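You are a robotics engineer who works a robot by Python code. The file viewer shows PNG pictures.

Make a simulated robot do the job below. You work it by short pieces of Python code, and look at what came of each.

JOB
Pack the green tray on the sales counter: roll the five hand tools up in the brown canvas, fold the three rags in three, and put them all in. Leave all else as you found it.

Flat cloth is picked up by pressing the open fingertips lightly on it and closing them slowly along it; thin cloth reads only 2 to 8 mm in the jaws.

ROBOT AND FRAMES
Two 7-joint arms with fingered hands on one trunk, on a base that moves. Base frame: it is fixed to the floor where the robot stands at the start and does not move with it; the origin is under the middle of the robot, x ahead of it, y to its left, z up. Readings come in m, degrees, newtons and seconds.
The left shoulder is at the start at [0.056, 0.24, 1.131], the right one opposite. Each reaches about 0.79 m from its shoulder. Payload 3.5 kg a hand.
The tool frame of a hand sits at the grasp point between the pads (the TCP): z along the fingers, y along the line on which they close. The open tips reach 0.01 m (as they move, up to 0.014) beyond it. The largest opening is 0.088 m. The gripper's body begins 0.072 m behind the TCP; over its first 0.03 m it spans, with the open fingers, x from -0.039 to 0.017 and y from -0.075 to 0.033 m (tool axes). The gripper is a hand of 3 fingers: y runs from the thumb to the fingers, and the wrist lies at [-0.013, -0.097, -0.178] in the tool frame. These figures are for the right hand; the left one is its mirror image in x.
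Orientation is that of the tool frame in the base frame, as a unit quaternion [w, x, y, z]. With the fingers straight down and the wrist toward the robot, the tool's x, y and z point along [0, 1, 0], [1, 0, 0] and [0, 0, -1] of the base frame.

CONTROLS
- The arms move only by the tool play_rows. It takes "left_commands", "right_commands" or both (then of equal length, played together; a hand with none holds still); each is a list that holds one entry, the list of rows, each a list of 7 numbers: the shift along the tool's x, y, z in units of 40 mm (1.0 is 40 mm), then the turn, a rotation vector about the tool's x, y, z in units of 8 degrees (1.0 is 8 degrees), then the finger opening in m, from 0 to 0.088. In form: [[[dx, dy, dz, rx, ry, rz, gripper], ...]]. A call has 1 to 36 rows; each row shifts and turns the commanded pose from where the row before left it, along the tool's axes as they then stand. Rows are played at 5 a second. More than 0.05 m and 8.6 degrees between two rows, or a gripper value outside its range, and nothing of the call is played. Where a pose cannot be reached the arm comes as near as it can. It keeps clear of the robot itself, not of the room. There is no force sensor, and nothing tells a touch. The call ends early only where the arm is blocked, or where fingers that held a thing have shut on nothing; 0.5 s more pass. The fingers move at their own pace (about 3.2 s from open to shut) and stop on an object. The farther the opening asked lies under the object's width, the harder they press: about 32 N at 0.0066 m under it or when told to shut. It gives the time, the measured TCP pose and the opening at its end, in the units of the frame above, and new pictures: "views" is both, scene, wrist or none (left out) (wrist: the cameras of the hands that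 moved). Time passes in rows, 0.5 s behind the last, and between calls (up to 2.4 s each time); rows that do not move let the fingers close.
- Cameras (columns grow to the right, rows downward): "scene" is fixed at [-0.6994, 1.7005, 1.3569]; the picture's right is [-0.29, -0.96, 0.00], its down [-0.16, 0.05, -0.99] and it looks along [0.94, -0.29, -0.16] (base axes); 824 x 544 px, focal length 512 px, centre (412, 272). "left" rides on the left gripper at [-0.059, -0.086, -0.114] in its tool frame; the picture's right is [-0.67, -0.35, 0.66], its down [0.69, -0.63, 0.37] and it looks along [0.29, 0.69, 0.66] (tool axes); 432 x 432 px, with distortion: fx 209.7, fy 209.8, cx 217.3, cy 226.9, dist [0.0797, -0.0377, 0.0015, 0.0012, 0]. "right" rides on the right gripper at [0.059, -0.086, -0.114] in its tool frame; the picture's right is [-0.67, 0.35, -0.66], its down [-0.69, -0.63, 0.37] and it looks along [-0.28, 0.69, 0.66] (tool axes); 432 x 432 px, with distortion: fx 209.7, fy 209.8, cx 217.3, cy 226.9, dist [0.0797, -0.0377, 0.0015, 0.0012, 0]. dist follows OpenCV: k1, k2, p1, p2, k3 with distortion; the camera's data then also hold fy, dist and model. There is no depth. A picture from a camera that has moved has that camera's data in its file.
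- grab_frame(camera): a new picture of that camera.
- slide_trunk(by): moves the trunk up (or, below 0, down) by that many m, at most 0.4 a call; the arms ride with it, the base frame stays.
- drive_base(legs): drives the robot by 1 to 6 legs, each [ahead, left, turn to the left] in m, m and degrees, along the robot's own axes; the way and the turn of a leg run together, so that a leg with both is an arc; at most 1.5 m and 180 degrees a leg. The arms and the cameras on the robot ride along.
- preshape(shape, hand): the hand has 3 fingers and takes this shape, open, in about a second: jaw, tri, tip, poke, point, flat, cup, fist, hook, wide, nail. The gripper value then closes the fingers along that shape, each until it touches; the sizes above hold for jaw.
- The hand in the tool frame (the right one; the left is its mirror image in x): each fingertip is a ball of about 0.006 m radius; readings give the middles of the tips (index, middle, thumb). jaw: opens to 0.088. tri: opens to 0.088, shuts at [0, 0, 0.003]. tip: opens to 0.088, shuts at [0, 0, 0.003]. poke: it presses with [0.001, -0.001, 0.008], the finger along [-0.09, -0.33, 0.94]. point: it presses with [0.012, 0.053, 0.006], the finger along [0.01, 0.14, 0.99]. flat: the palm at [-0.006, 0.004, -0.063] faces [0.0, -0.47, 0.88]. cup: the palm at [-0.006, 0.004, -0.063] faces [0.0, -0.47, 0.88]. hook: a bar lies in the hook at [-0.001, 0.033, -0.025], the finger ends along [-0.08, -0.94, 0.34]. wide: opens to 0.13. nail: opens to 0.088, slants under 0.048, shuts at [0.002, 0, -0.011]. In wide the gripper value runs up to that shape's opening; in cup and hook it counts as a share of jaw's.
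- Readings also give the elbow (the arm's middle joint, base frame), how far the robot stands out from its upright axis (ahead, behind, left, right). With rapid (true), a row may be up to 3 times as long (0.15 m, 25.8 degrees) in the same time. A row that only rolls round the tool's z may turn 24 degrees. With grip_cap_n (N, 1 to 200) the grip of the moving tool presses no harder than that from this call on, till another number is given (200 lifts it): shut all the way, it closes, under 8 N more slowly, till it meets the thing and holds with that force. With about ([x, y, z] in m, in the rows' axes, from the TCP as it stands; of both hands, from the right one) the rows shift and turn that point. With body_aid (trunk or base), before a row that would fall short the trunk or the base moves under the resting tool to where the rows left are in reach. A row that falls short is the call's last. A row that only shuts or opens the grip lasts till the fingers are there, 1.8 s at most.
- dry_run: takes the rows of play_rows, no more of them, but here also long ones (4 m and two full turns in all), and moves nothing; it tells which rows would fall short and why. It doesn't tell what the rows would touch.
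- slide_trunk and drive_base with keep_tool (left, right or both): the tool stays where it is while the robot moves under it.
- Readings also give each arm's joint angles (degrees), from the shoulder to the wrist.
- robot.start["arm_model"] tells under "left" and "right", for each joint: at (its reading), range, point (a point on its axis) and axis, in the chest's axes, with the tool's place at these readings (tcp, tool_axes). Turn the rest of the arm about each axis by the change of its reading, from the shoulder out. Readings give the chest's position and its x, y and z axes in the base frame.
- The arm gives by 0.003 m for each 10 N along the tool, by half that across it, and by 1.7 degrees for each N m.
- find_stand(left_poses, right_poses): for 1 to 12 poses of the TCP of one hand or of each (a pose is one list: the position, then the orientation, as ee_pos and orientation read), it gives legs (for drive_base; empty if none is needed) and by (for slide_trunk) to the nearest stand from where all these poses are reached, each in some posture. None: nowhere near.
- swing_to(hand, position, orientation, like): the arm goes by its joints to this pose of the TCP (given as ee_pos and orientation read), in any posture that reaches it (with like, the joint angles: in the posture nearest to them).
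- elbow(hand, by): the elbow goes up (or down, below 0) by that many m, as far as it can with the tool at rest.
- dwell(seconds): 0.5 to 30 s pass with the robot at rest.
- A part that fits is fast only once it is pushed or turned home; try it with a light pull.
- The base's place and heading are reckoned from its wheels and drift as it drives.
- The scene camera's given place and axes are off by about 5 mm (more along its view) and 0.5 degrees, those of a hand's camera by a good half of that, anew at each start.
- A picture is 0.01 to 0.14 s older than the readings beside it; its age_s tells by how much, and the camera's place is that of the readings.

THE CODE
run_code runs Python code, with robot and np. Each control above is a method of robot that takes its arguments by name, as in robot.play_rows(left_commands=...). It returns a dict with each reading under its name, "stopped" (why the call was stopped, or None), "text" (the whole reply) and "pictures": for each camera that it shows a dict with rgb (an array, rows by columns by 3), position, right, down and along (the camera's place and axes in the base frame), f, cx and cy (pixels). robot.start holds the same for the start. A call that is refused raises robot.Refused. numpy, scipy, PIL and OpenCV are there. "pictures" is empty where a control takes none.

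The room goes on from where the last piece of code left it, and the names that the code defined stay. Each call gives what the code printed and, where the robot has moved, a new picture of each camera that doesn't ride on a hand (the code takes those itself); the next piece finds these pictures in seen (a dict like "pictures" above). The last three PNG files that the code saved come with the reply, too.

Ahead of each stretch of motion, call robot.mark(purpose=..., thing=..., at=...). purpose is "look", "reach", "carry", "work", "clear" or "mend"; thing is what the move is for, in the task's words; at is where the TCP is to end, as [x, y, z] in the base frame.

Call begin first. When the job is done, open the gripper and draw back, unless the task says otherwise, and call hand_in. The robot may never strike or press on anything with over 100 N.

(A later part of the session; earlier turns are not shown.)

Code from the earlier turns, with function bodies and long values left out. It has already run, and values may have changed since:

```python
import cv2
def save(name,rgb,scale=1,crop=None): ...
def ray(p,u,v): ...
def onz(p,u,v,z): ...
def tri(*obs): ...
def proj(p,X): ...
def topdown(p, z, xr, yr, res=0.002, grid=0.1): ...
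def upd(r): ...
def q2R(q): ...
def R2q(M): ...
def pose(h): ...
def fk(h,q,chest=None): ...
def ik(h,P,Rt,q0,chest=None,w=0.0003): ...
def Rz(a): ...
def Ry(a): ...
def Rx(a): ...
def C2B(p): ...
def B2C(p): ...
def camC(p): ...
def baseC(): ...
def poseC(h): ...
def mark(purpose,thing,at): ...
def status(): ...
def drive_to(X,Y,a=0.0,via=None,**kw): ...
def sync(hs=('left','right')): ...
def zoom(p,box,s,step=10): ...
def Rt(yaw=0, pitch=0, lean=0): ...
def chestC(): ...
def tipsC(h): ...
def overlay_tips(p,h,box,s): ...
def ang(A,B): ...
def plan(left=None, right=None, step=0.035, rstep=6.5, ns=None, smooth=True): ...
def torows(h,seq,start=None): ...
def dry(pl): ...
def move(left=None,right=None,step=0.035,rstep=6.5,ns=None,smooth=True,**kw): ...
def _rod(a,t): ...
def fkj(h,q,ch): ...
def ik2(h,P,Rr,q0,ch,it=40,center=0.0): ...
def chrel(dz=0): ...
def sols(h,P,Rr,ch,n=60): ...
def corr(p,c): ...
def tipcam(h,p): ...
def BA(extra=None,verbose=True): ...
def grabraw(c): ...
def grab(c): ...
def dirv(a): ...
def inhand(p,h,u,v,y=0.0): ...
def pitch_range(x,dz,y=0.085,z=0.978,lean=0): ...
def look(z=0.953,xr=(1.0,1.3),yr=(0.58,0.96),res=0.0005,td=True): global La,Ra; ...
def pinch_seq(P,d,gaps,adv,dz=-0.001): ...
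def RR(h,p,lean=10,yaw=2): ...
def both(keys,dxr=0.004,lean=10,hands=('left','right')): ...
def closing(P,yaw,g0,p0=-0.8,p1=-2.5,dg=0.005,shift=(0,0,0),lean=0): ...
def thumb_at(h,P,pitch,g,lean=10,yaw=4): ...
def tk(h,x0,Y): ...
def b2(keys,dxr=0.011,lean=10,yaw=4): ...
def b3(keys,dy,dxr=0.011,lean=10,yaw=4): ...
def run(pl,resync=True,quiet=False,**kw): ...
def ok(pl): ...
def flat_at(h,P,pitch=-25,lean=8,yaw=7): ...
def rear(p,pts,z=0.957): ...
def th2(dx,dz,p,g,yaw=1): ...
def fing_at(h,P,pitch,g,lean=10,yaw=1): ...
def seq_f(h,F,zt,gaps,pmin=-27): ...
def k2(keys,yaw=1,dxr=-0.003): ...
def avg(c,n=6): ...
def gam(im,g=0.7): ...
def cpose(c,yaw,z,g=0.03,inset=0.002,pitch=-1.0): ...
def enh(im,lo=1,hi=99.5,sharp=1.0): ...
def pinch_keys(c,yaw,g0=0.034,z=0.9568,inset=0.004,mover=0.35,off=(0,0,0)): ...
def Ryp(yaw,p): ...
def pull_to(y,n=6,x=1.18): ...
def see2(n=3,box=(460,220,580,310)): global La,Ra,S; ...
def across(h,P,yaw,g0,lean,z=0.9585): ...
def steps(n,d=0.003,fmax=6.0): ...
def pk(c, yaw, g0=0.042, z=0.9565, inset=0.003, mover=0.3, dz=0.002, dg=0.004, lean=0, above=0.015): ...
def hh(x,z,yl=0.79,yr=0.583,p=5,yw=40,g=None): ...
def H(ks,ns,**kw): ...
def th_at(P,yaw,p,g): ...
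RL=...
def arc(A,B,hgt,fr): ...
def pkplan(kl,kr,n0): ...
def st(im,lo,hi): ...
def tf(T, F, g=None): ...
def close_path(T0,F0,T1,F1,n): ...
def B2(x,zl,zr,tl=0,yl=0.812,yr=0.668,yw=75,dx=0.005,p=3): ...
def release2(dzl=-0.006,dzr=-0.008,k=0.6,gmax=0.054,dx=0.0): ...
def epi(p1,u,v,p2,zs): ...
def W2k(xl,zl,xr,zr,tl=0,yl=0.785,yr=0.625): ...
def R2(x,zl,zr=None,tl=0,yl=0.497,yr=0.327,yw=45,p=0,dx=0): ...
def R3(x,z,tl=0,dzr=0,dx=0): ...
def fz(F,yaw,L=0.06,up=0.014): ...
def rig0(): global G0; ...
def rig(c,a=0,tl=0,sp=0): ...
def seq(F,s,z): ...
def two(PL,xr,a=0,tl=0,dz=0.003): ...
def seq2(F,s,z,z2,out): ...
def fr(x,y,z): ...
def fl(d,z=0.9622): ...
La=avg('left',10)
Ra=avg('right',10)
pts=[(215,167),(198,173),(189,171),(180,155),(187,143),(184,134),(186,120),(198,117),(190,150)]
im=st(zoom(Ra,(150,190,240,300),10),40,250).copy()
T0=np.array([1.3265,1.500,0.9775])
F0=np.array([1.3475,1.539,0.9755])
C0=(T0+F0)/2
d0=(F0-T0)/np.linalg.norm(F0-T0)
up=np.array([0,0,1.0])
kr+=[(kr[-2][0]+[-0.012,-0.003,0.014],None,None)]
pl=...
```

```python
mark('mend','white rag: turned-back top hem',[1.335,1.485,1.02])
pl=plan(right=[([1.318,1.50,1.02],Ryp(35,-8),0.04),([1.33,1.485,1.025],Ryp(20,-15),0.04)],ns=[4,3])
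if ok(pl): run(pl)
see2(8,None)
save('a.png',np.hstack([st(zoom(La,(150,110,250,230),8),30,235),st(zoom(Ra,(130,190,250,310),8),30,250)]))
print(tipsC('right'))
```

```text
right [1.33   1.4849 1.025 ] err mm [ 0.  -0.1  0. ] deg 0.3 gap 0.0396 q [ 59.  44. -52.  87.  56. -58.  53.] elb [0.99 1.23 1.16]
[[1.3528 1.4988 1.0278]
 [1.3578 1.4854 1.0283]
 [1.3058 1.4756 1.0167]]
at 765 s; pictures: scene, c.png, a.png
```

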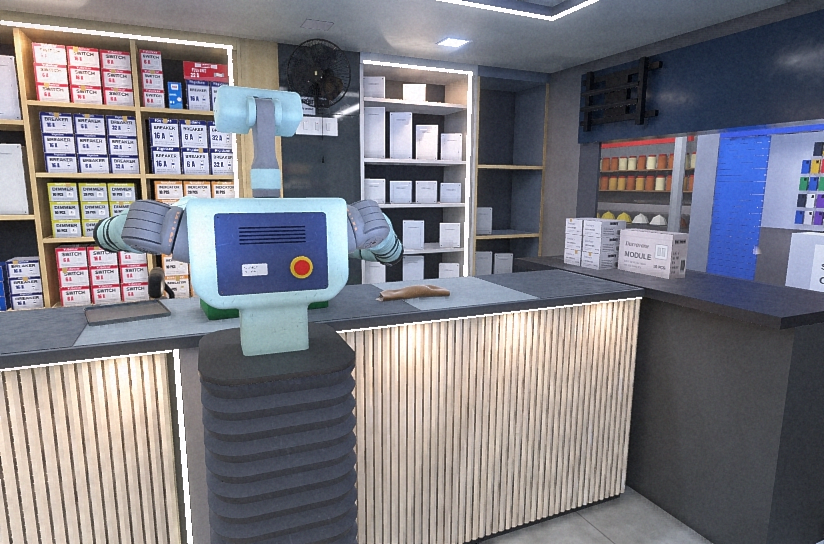

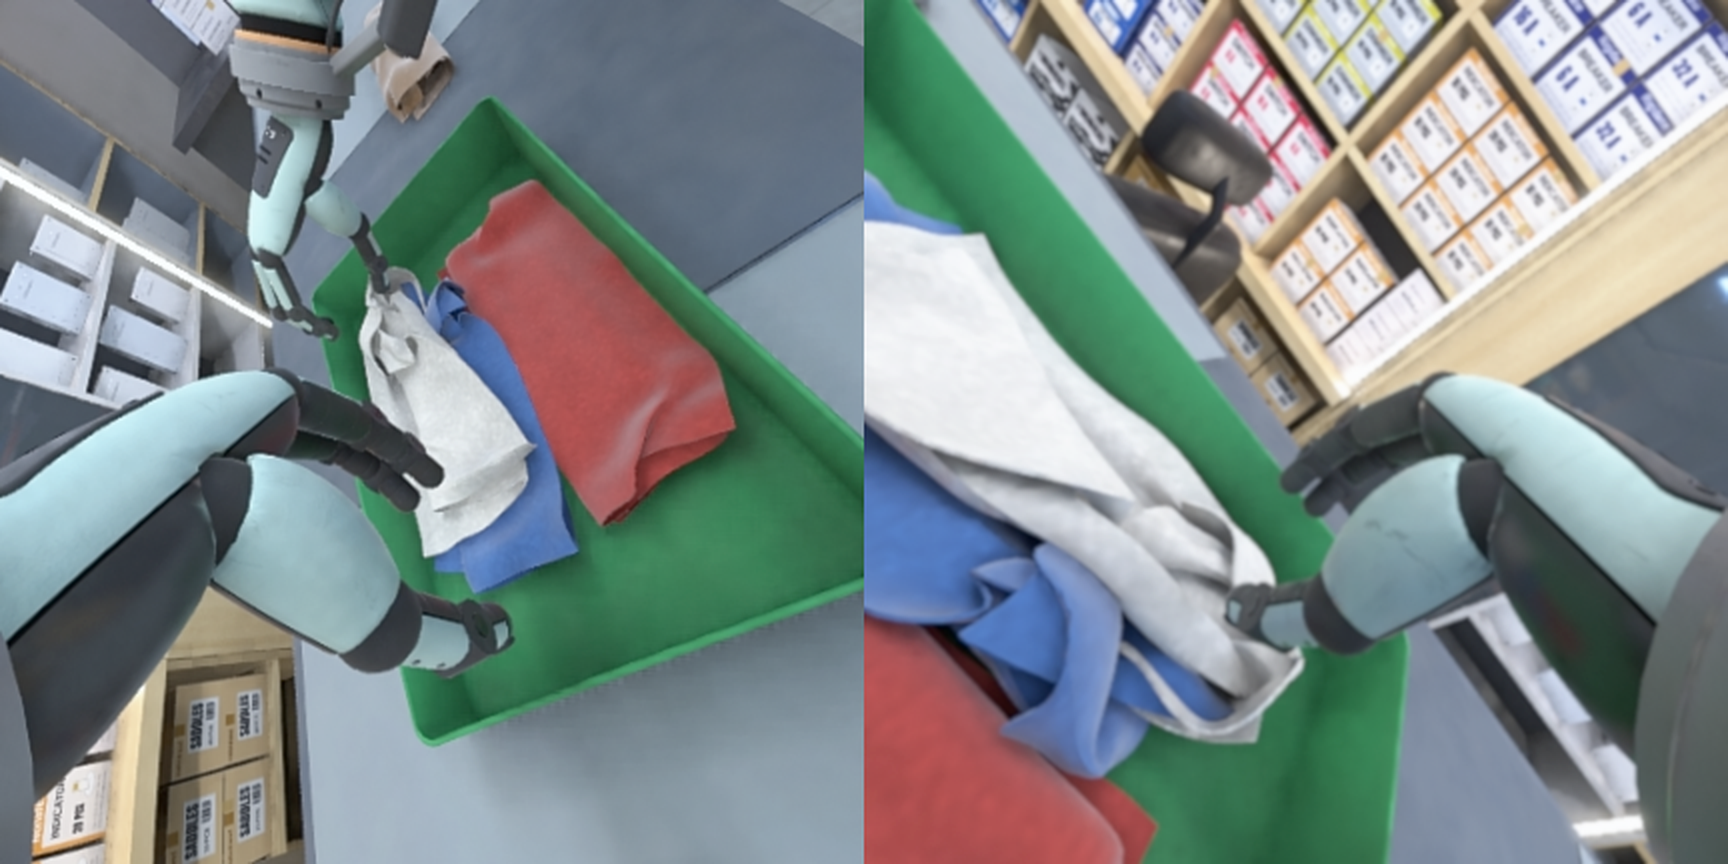

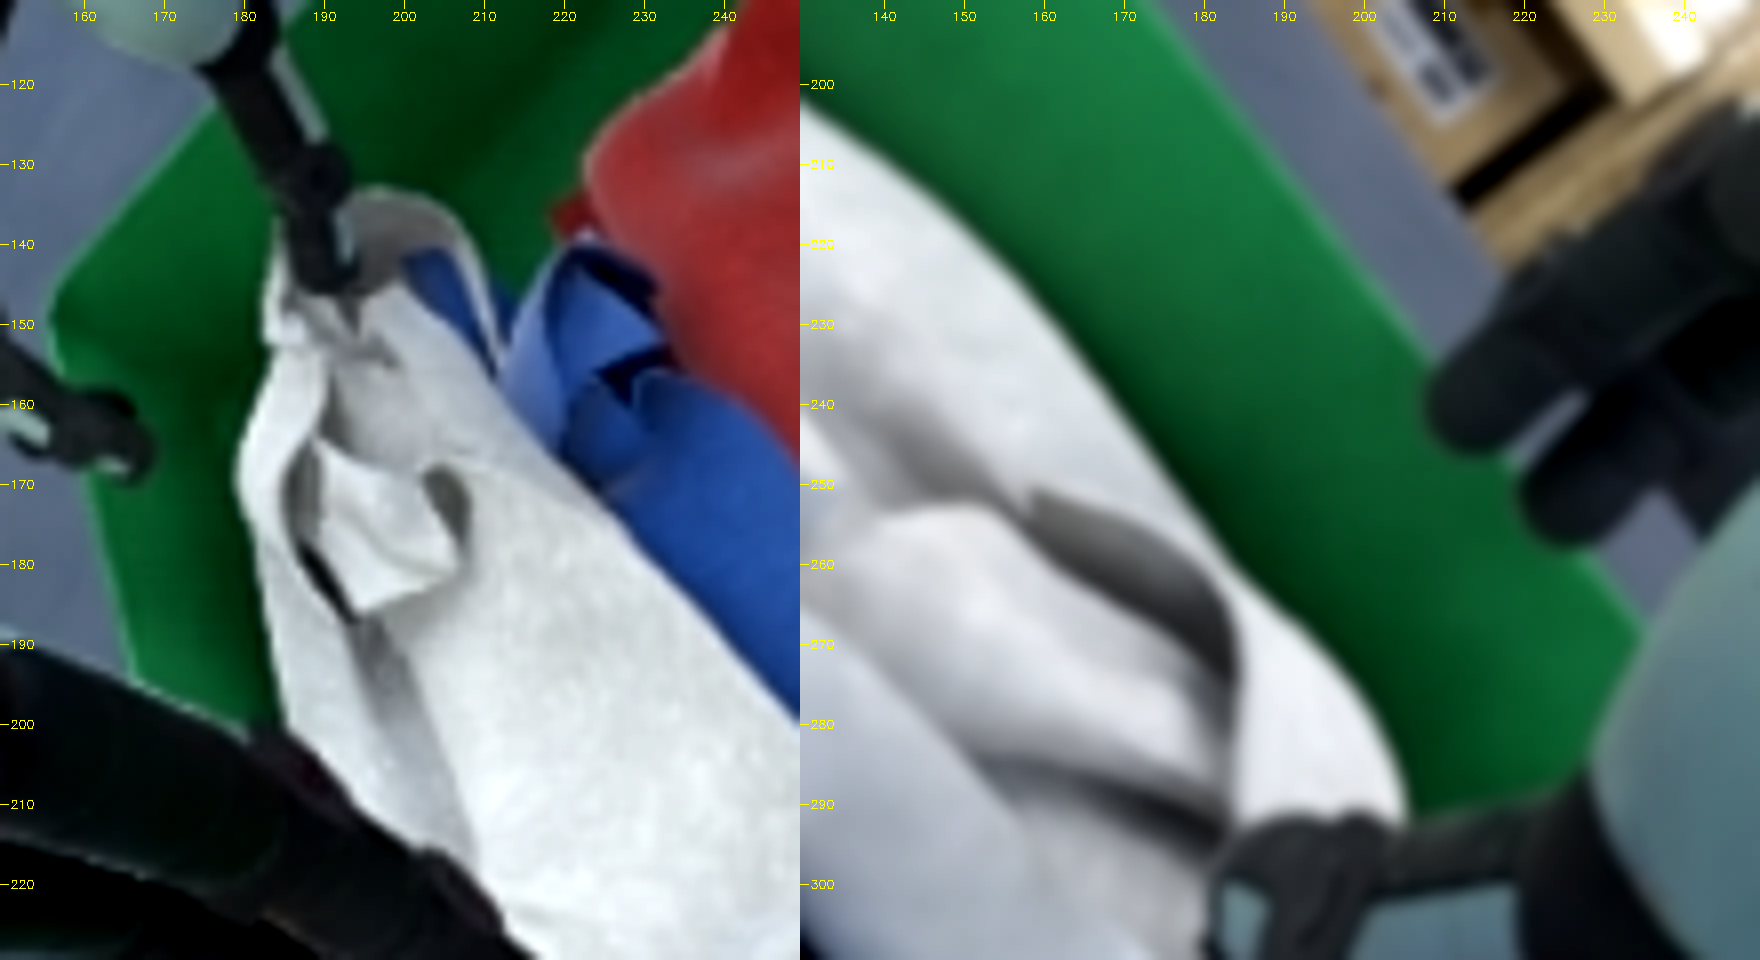

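```python
for a_,b_ in [((207,179),(134.5,250)),((194,186),(152,252)),((194,186),(158,250)),((189,165),(178,282)),((204,169),(136,257))]:
    print(a_,b_,tri((La,*a_),(Ra,*b_)))
im=st(zoom(Ra,(90,210,230,350),7),60,250).copy()
for i,(u_,v_) in enumerate([(207,179),(194,186),(189,165),(204,169),(193,187),(179,170)]):
    for z in (0.97,0.98,0.99,1.0):
        P=onz(La,u_,v_,z);q=proj(Ra,P)[0]
        c=(int((q[0]-90+.5)*7),int((q[1]-210+.5)*7));cv2.circle(im,c,3,(255,255,0) if z!=0.99 else (255,0,255),-1);cv2.putText(im,f'{i}',(c[0]+4,c[1]),0,0.45,(255,120,0),1)
save('a.png',im)
```

```text
(207, 179) (134.5, 250) (array([1.319, 1.527, 0.984]), [0.003819013215461534, 0.0038190132154617027])
(194, 186) (152, 252) (array([1.3457, 1.5198, 0.9777]), [0.0013517313557748205, 0.0013517313557753962])
(194, 186) (158, 250) (array([1.3478, 1.519 , 0.9791]), [0.0012416849766435161, 0.0012416849766432585])
(189, 165) (178, 282) (array([1.3366, 1.4868, 0.9919]), [0.0015054850678022599, 0.0015054850678020823])
(204, 169) (136, 257) (array([1.3098, 1.5198, 0.9957]), [0.0010780553831074436, 0.0010780553831074616])
at 765 s; pictures: a.png
```

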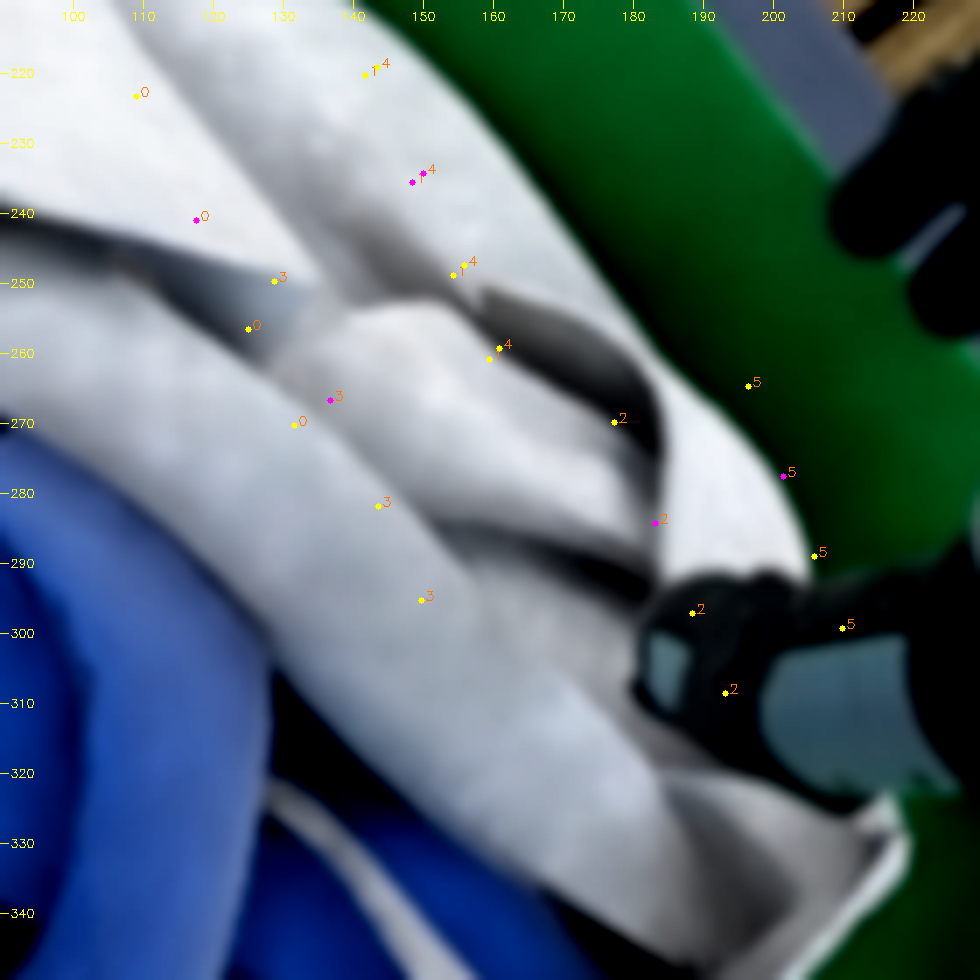

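```python
mark('reach','canvas roll with the five tools',[1.23,0.97,1.09])
pl=plan(left=[([1.24,1.755,1.10],RL(-62,0,12),0.088)],right=[([1.245,1.475,1.10],RL(58,0,10),0.088)],ns=[7])
if ok(pl): run(pl)
r=drive_to(0.705,1.065,0.0);print(r['stopped'],baseC())
see2(6,(190,265,470,330))
a=topdown(La,0.965,(1.05,1.36),(0.84,1.28),0.0006,0.05);b=topdown(Ra,0.965,(1.05,1.36),(0.84,1.28),0.0006,0.05)
save('b.png',np.hstack([np.array(a),np.array(b)]))
```

```text
left [1.2393 1.7559 1.1002] err mm [-0.7  0.9  0.2] deg 0.3 gap 0.0834 q [ 76.  50. -55.  84. 118. -91.  12.] elb [1.01 2.   1.25]
right [1.2456 1.4755 1.0992] err mm [ 0.6  0.5 -0.8] deg 0.2 gap 0.0819 q [ 75.  50. -56.  85. 115. -87.  15.] elb [1.01 1.22 1.25]
None [ 0.7038  1.071  -0.55  ]
at 774 s; pictures: scene, c.png, b.png
```

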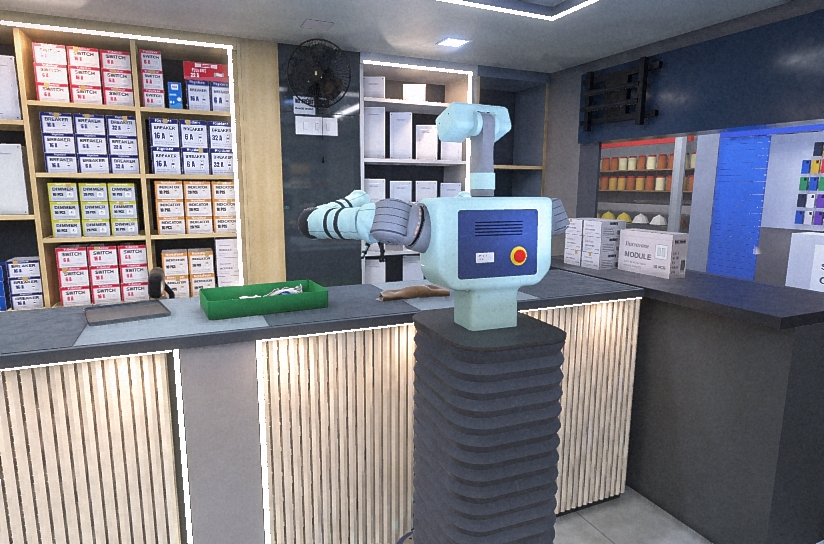

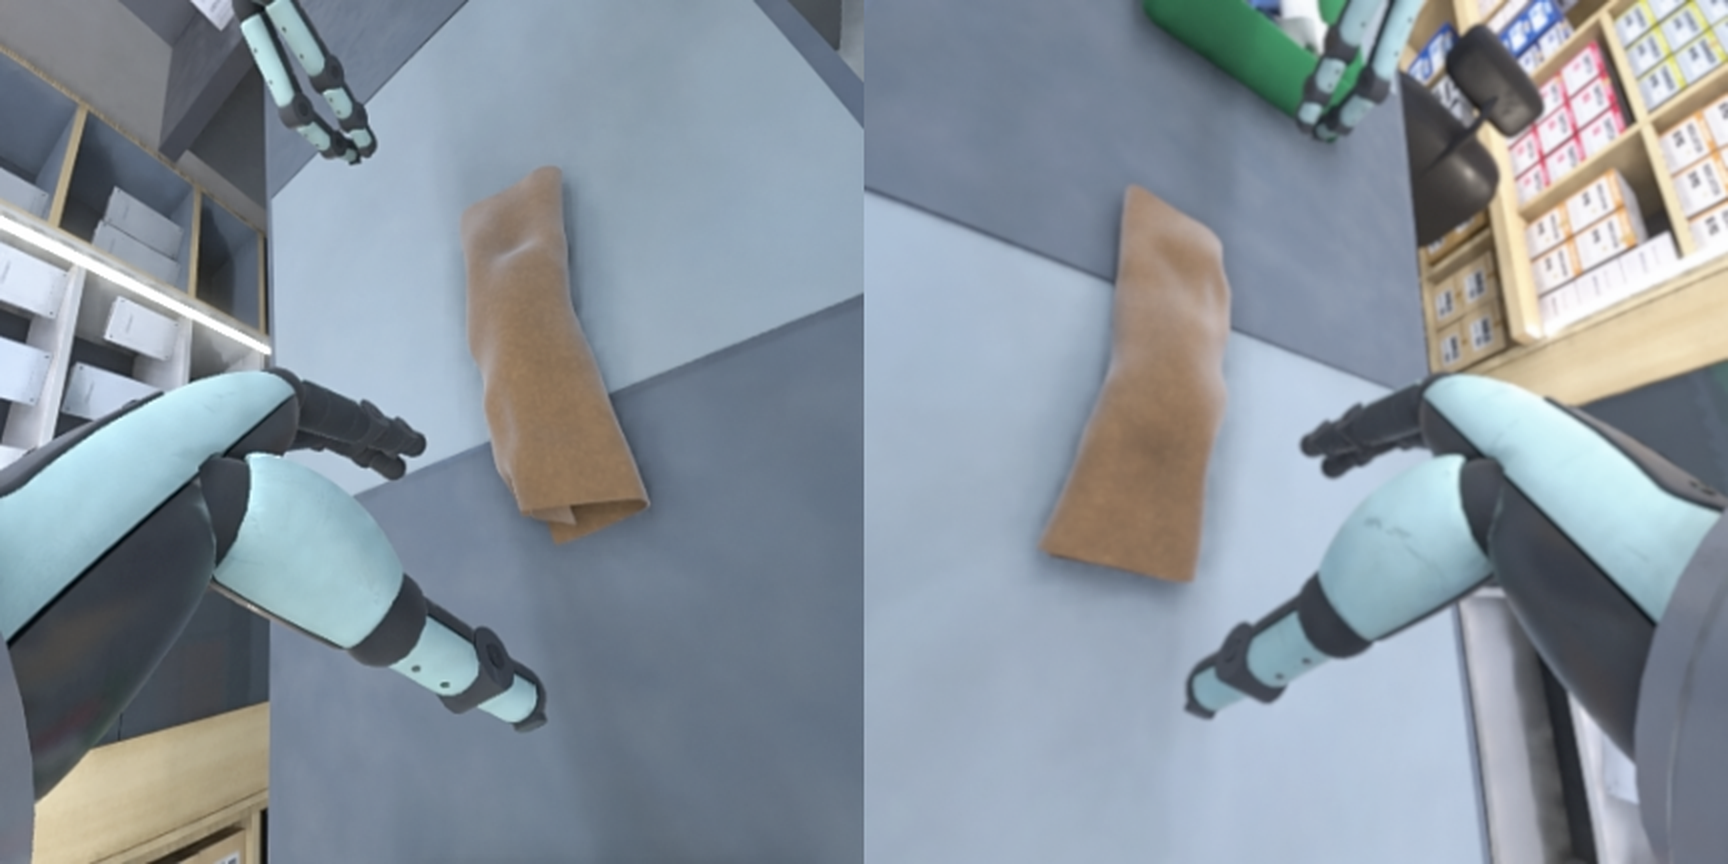

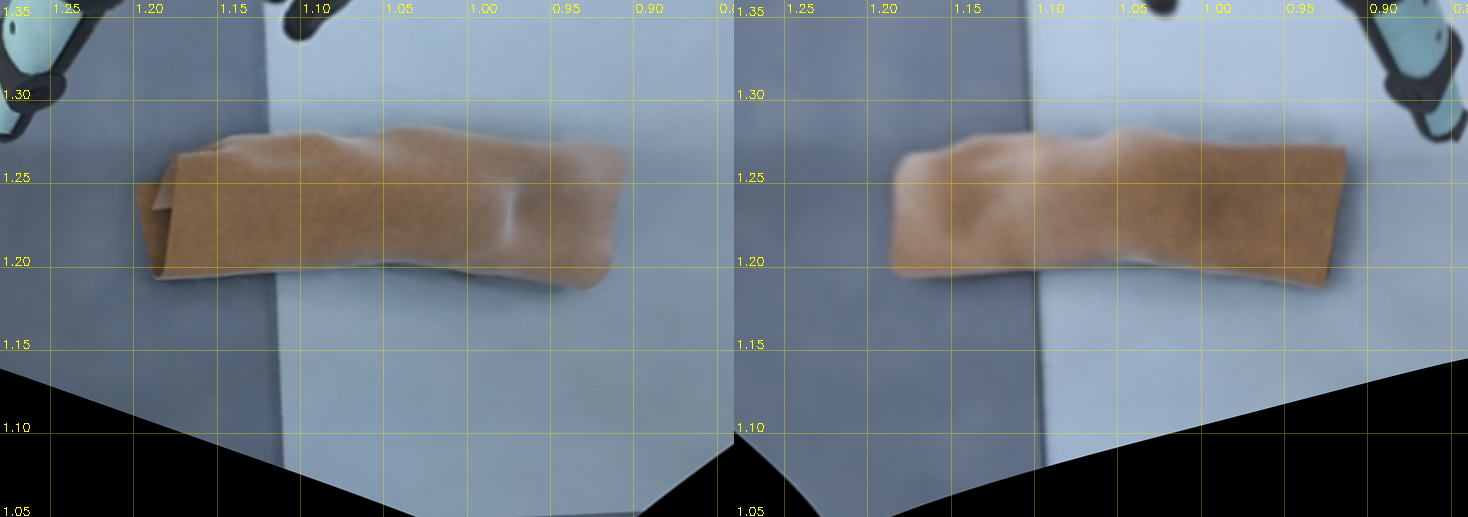

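```python
mark('reach','canvas roll with the five tools',[1.2385,1.124,0.962])
RLr,RRr=RR('left',0,10,0),RR('right',0,10,0)
pl=plan(left=[([1.2385,1.135,1.04],RLr,0.088),([1.2385,1.125,0.995],RLr,0.088)],right=[([1.236,0.965,1.04],RRr,0.088),([1.236,0.975,0.995],RRr,0.088)],ns=[10,2])
if ok(pl): run(pl)
see2(5,None)
print(tipsC('left'),tipsC('right'))
a=topdown(La,0.965,(1.13,1.34),(0.86,1.24),0.0005,0.05);b=topdown(Ra,0.965,(1.13,1.34),(0.86,1.24),0.0005,0.05)
save('b.png',np.hstack([np.array(a),np.array(b)]))
```

```text
left [1.2383 1.1258 0.9955] err mm [-0.2  0.8  0.5] deg 0.2 gap 0.0834 q [ 68.  42. -68. 100.  65. -82. 104.] elb [1.02 1.43 1.19]
right [1.236  0.9758 0.9954] err mm [0.  0.8 0.4] deg 0.3 gap 0.0819 q [ 65.  46. -66. 102.  65. -79. 100.] elb [1.   0.68 1.19]
[[1.2873 1.12   0.9953]
 [1.2877 1.1339 0.9898]
 [1.1889 1.126  0.9949]] [[1.2845 0.982  0.9937]
 [1.2865 0.9681 0.9896]
 [1.1857 0.9756 0.9939]]
at 778 s; pictures: scene, c.png, b.png
```

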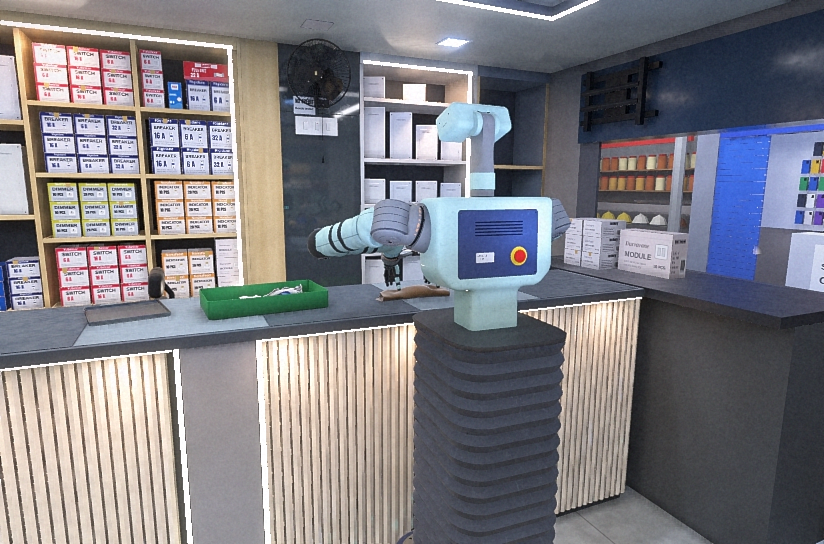

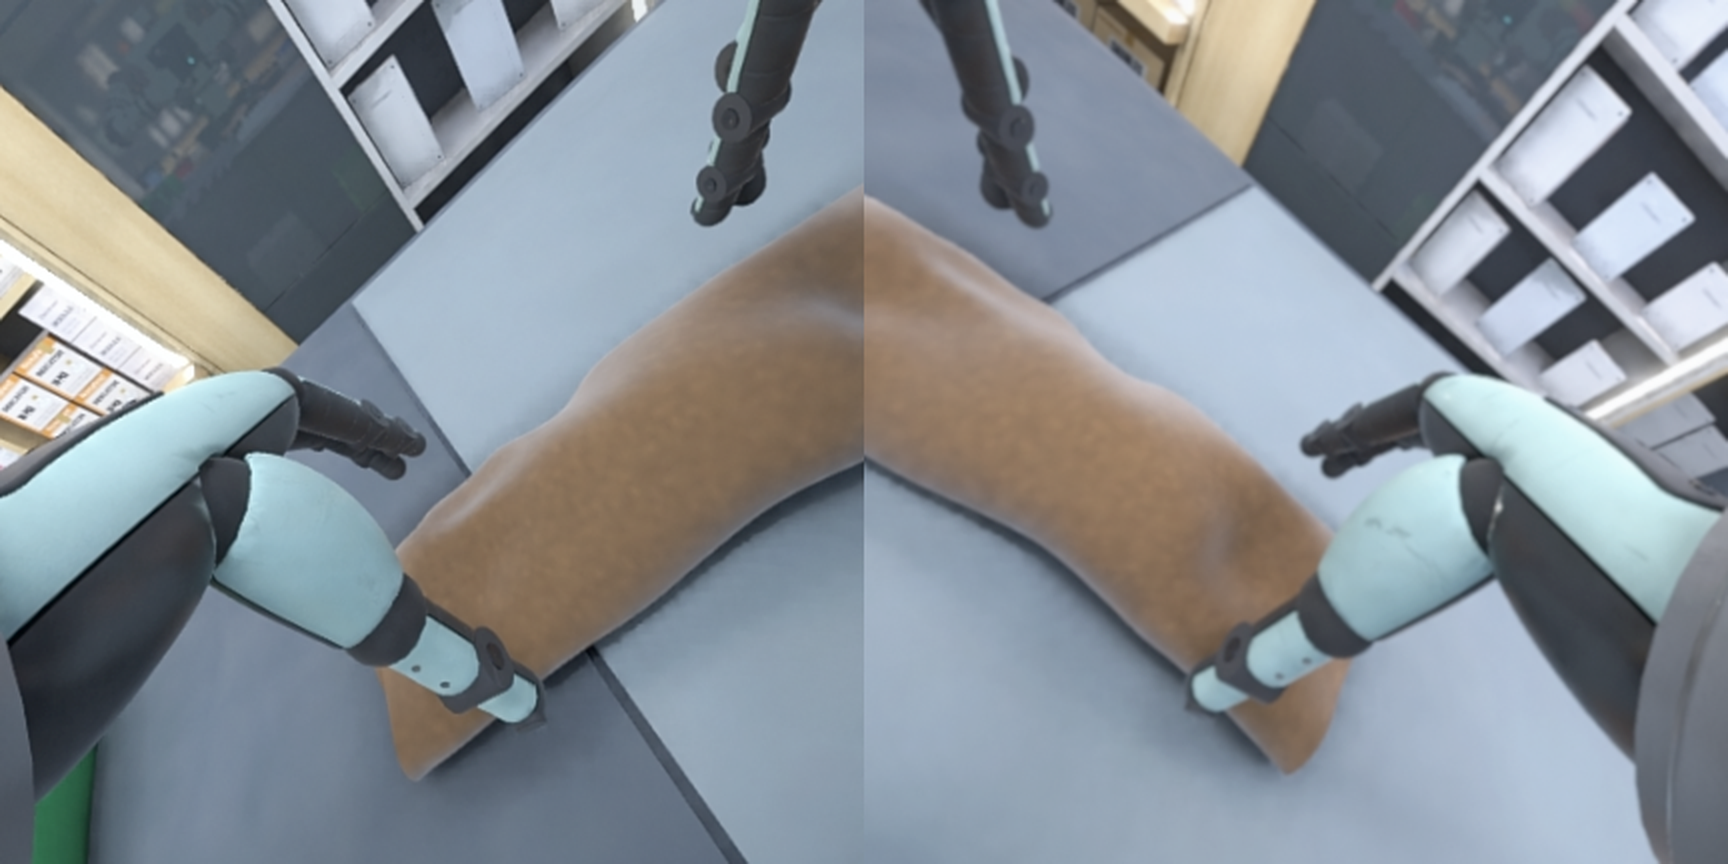

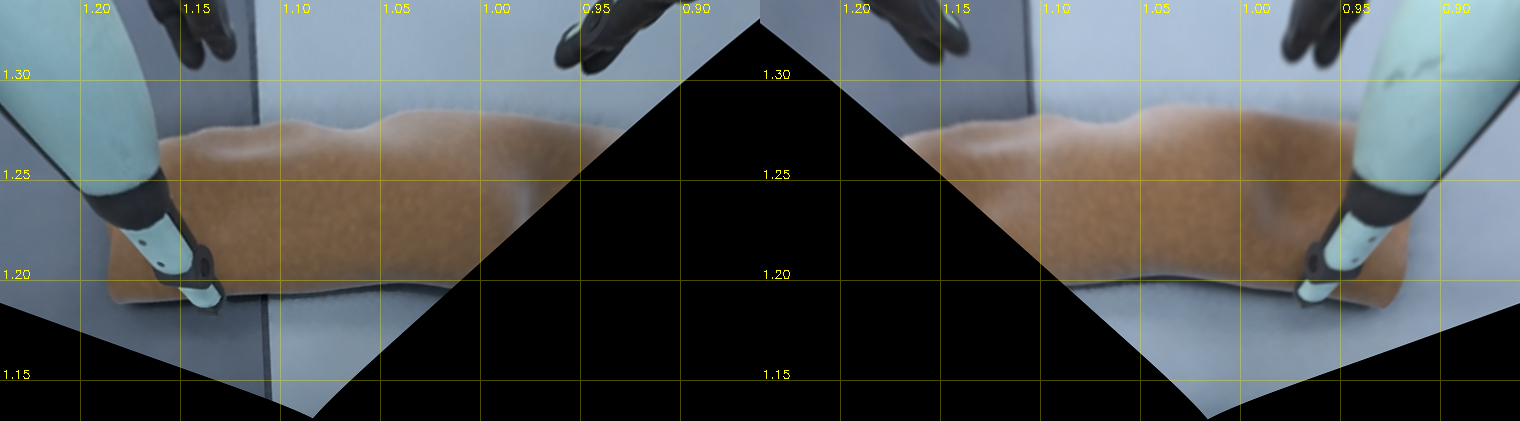

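```python
import inspect
status()
see2(3,None) if False else None
```

```text
t 776.7 stopped None baseC [ 0.7038  1.071  -0.55  ] chest [0.6931 1.0695 1.2524] trunk [-0.327, 0.127] out [0.6, 0.26, 0.42, 0.45]
  left [1.2383 1.1258 0.9955] y [ 1. -0. -0.] z [-0.   -0.17 -0.99] gap 0.0834 [67.5, 41.8, -67.5, 100.2, 64.8, -81.9, 103.9] elb [1.016 1.429 1.186]
  right [1.236  0.9758 0.9954] y [1. 0. 0.] z [ 0.    0.17 -0.98] gap 0.0819 [65.4, 46.3, -66.2, 102.5, 64.7, -78.8, 99.9] elb [0.997 0.681 1.188]
at 778 s; pictures: none, as the robot has not moved
```

```python
see2(3)
print(tipsC('left'),tipsC('right'))
```

```text
[[1.2873 1.12   0.9953]
 [1.2877 1.1339 0.9898]
 [1.1889 1.126  0.9949]] [[1.2845 0.982  0.9937]
 [1.2865 0.9681 0.9896]
 [1.1857 0.9756 0.9939]]
at 781 s; pictures: c.png, a.png
```

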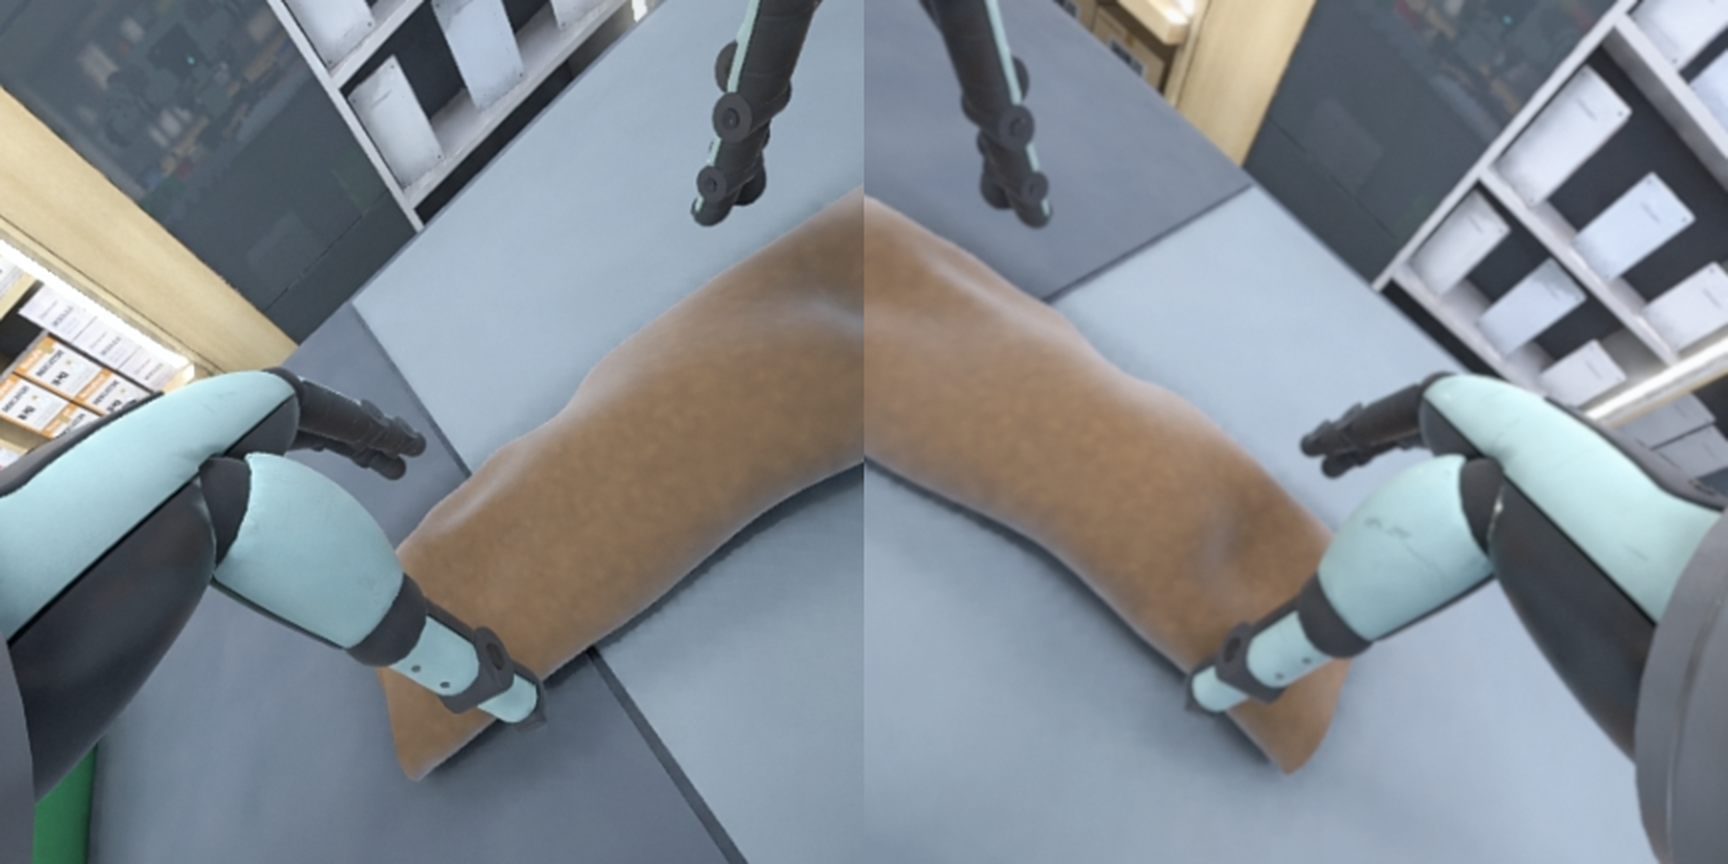

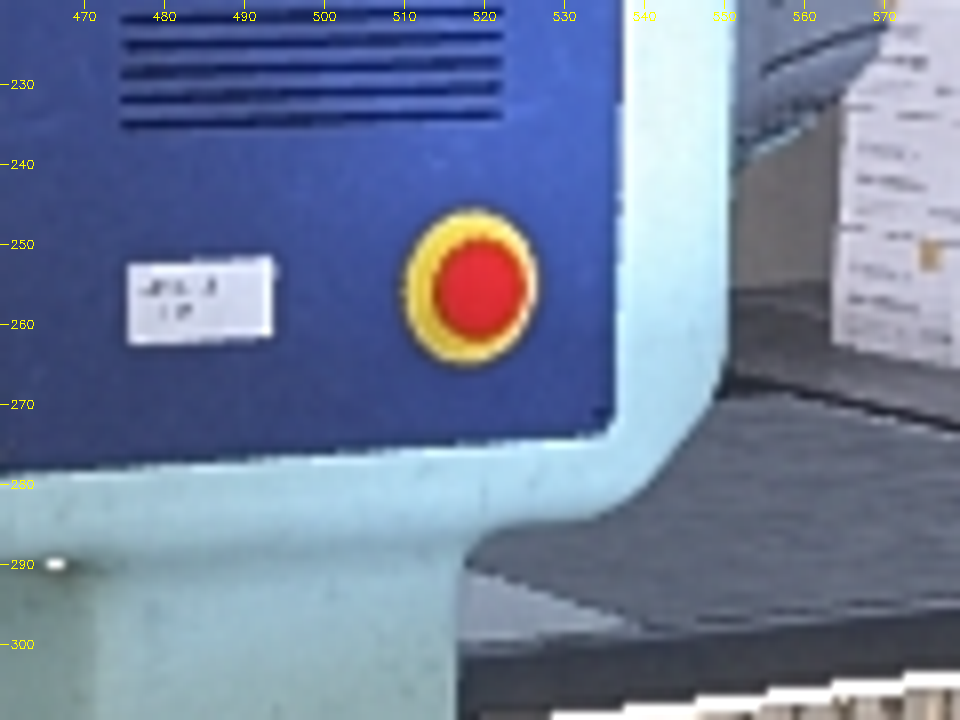

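```python
mark('reach','canvas roll with the five hand tools',(1.235,1.05,0.963))
r=H([(((1.2355,1.1255,0.985),RLr,0.088),((1.235,0.976,0.985),RRr,0.088)),
     (((1.2355,1.1255,0.9635),RLr,0.088),((1.235,0.976,0.9635),RRr,0.088))],[2,4])
see2(2,None)
print(tipsC('left'),tipsC('right'))
```

```text
left [1.2356 1.1256 0.9639] err mm [0.1 0.1 0.4] deg 0.2 gap 0.0834 q [ 64.  40. -69.  98.  60. -79. 104.] elb [1.01 1.43 1.17]
right [1.2352 0.9772 0.9641] err mm [0.2 1.2 0.6] deg 0.2 gap 0.0819 q [ 62.  44. -67. 100.  60. -76.  99.] elb [0.99 0.69 1.17]
[[1.2846 1.1199 0.9637]
 [1.285  1.1337 0.9582]
 [1.1862 1.1258 0.9633]] [[1.2837 0.9835 0.9622]
 [1.2856 0.9696 0.9581]
 [1.1848 0.9769 0.9628]]
at 784 s; pictures: scene, c.png
```

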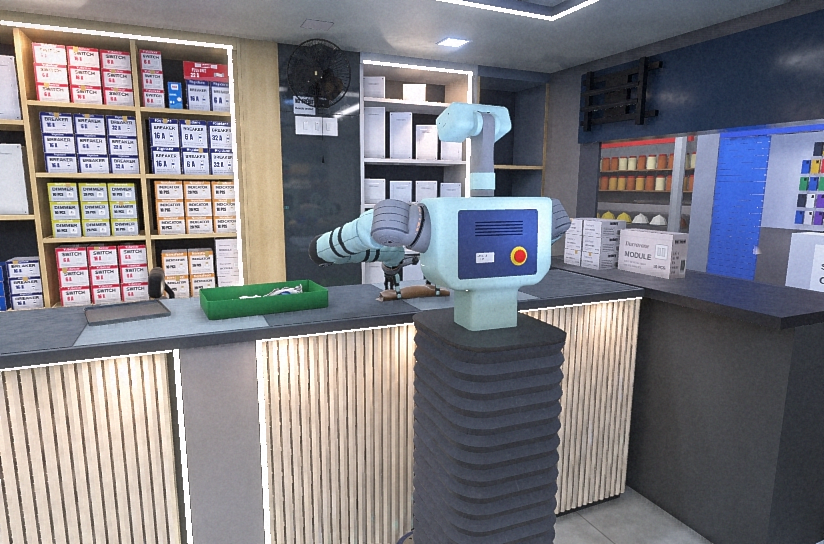

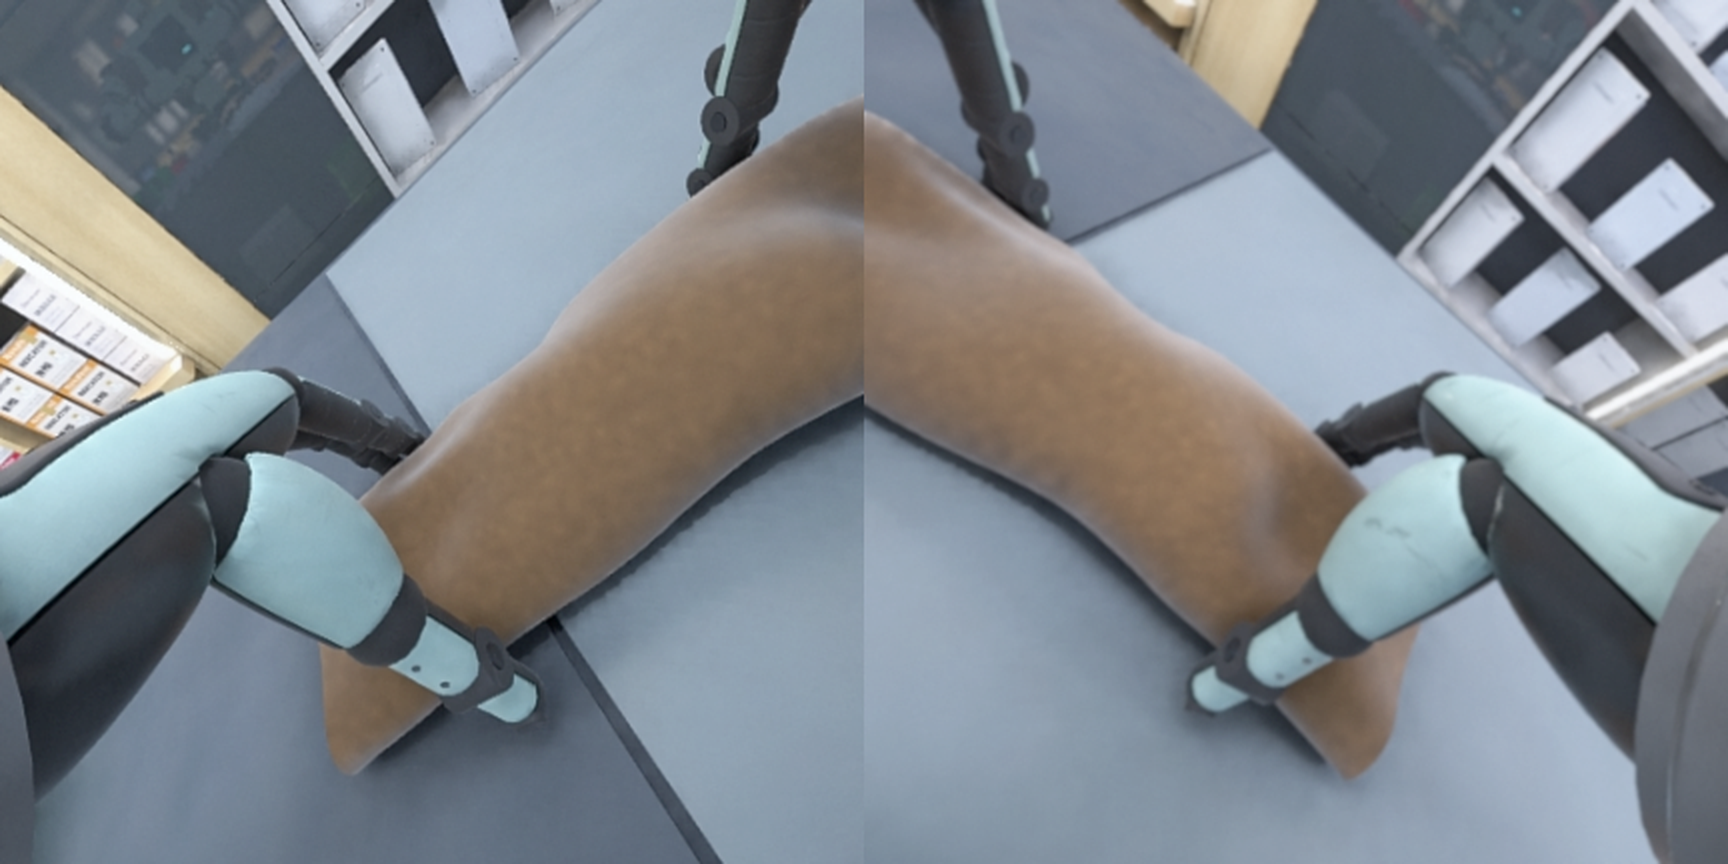

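```python
mark('reach','canvas roll with the five hand tools',(1.235,1.05,0.964))
gs=[0.076,0.066,0.058,0.05,0.042,0.035,0.028,0.022,0.016,0.016,0.016]
ks=[(((1.2355,1.1255,0.9645),RLr,g),((1.235,0.976,0.9645),RRr,g)) for g in gs]
r=H(ks,[1]*len(gs),grip_cap_n=10)
see2(2,None)
print(tipsC('left'),tipsC('right'))
```

```text
left [1.236  1.126  0.9656] err mm [0.5 0.5 1.1] deg 0.2 gap 0.021 q [ 64.  40. -69.  99.  60. -79. 104.] elb [1.01 1.43 1.17]
right [1.2353 0.9773 0.9649] err mm [0.3 1.3 0.4] deg 0.3 gap 0.024 q [ 62.  44. -67. 100.  60. -76.  99.] elb [0.99 0.69 1.17]
[[1.2526 1.1207 0.9635]
 [1.2532 1.1346 0.961 ]
 [1.2241 1.1259 0.9644]] [[1.2533 0.9826 0.9638]
 [1.2527 0.9692 0.9603]
 [1.2199 0.9773 0.9637]]
at 789 s; pictures: scene, c.png
```

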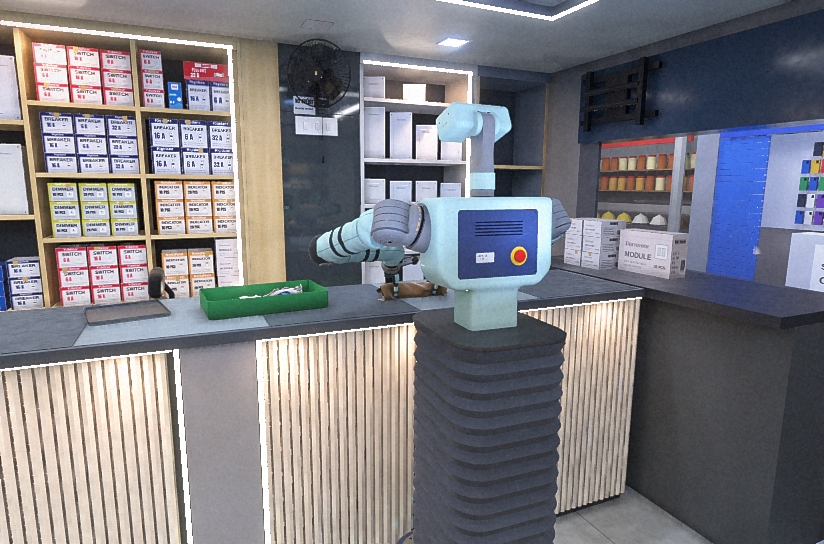

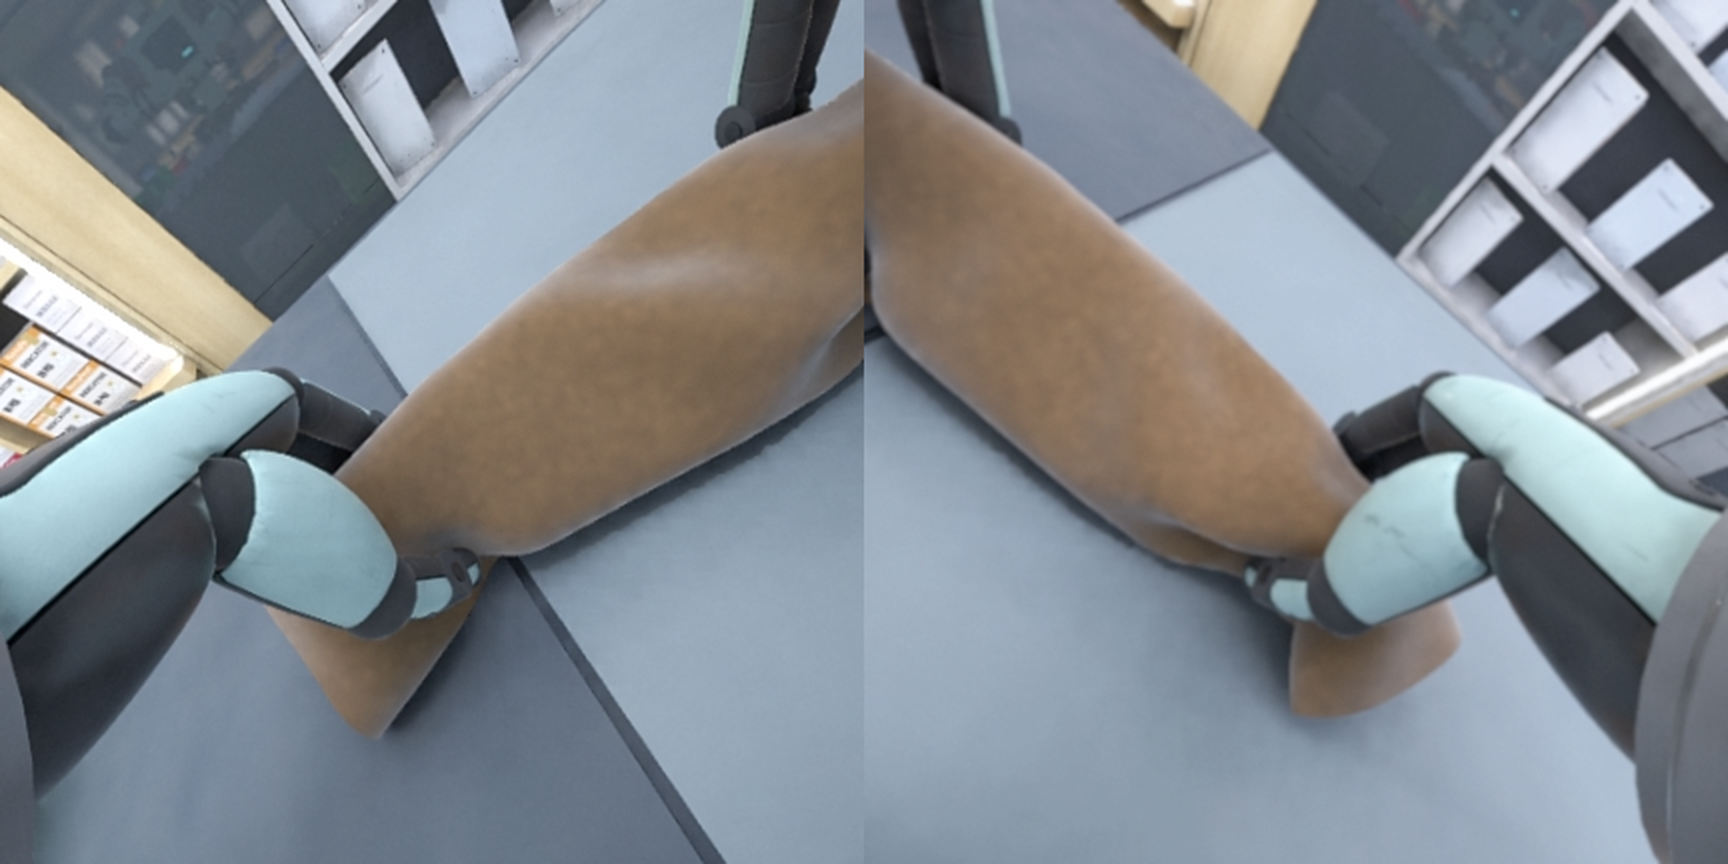

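```python
c0=rig0();print(c0)
mark('carry','canvas roll with the five hand tools',c0+np.array([0,0,0.06]))
r=H([rig(c0+np.array([0,0,0.012])),rig(c0+np.array([0,0,0.06]))],[3,4])
see2(2,(360,255,470,315))
print(tipsC('left'),tipsC('right'))
```

```text
[1.2353 1.0507 0.9645]
left [1.2362 1.1264 1.0251] err mm [0.7 0.9 0.6] deg 0.2 gap 0.0144 q [ 70.  43. -66. 102.  69. -86. 105.] elb [1.02 1.43 1.2 ]
right [1.2354 0.9773 1.0251] err mm [0.4 1.3 0.6] deg 0.1 gap 0.0228 q [ 68.  47. -64. 104.  69. -82. 101.] elb [1.   0.68 1.2 ]
[[1.2488 1.1206 1.0228]
 [1.2487 1.1352 1.0203]
 [1.2272 1.127  1.0246]] [[1.2534 0.9826 1.0239]
 [1.2528 0.9692 1.0204]
 [1.22   0.9773 1.024 ]]
at 792 s; pictures: scene, c.png, a.png
```

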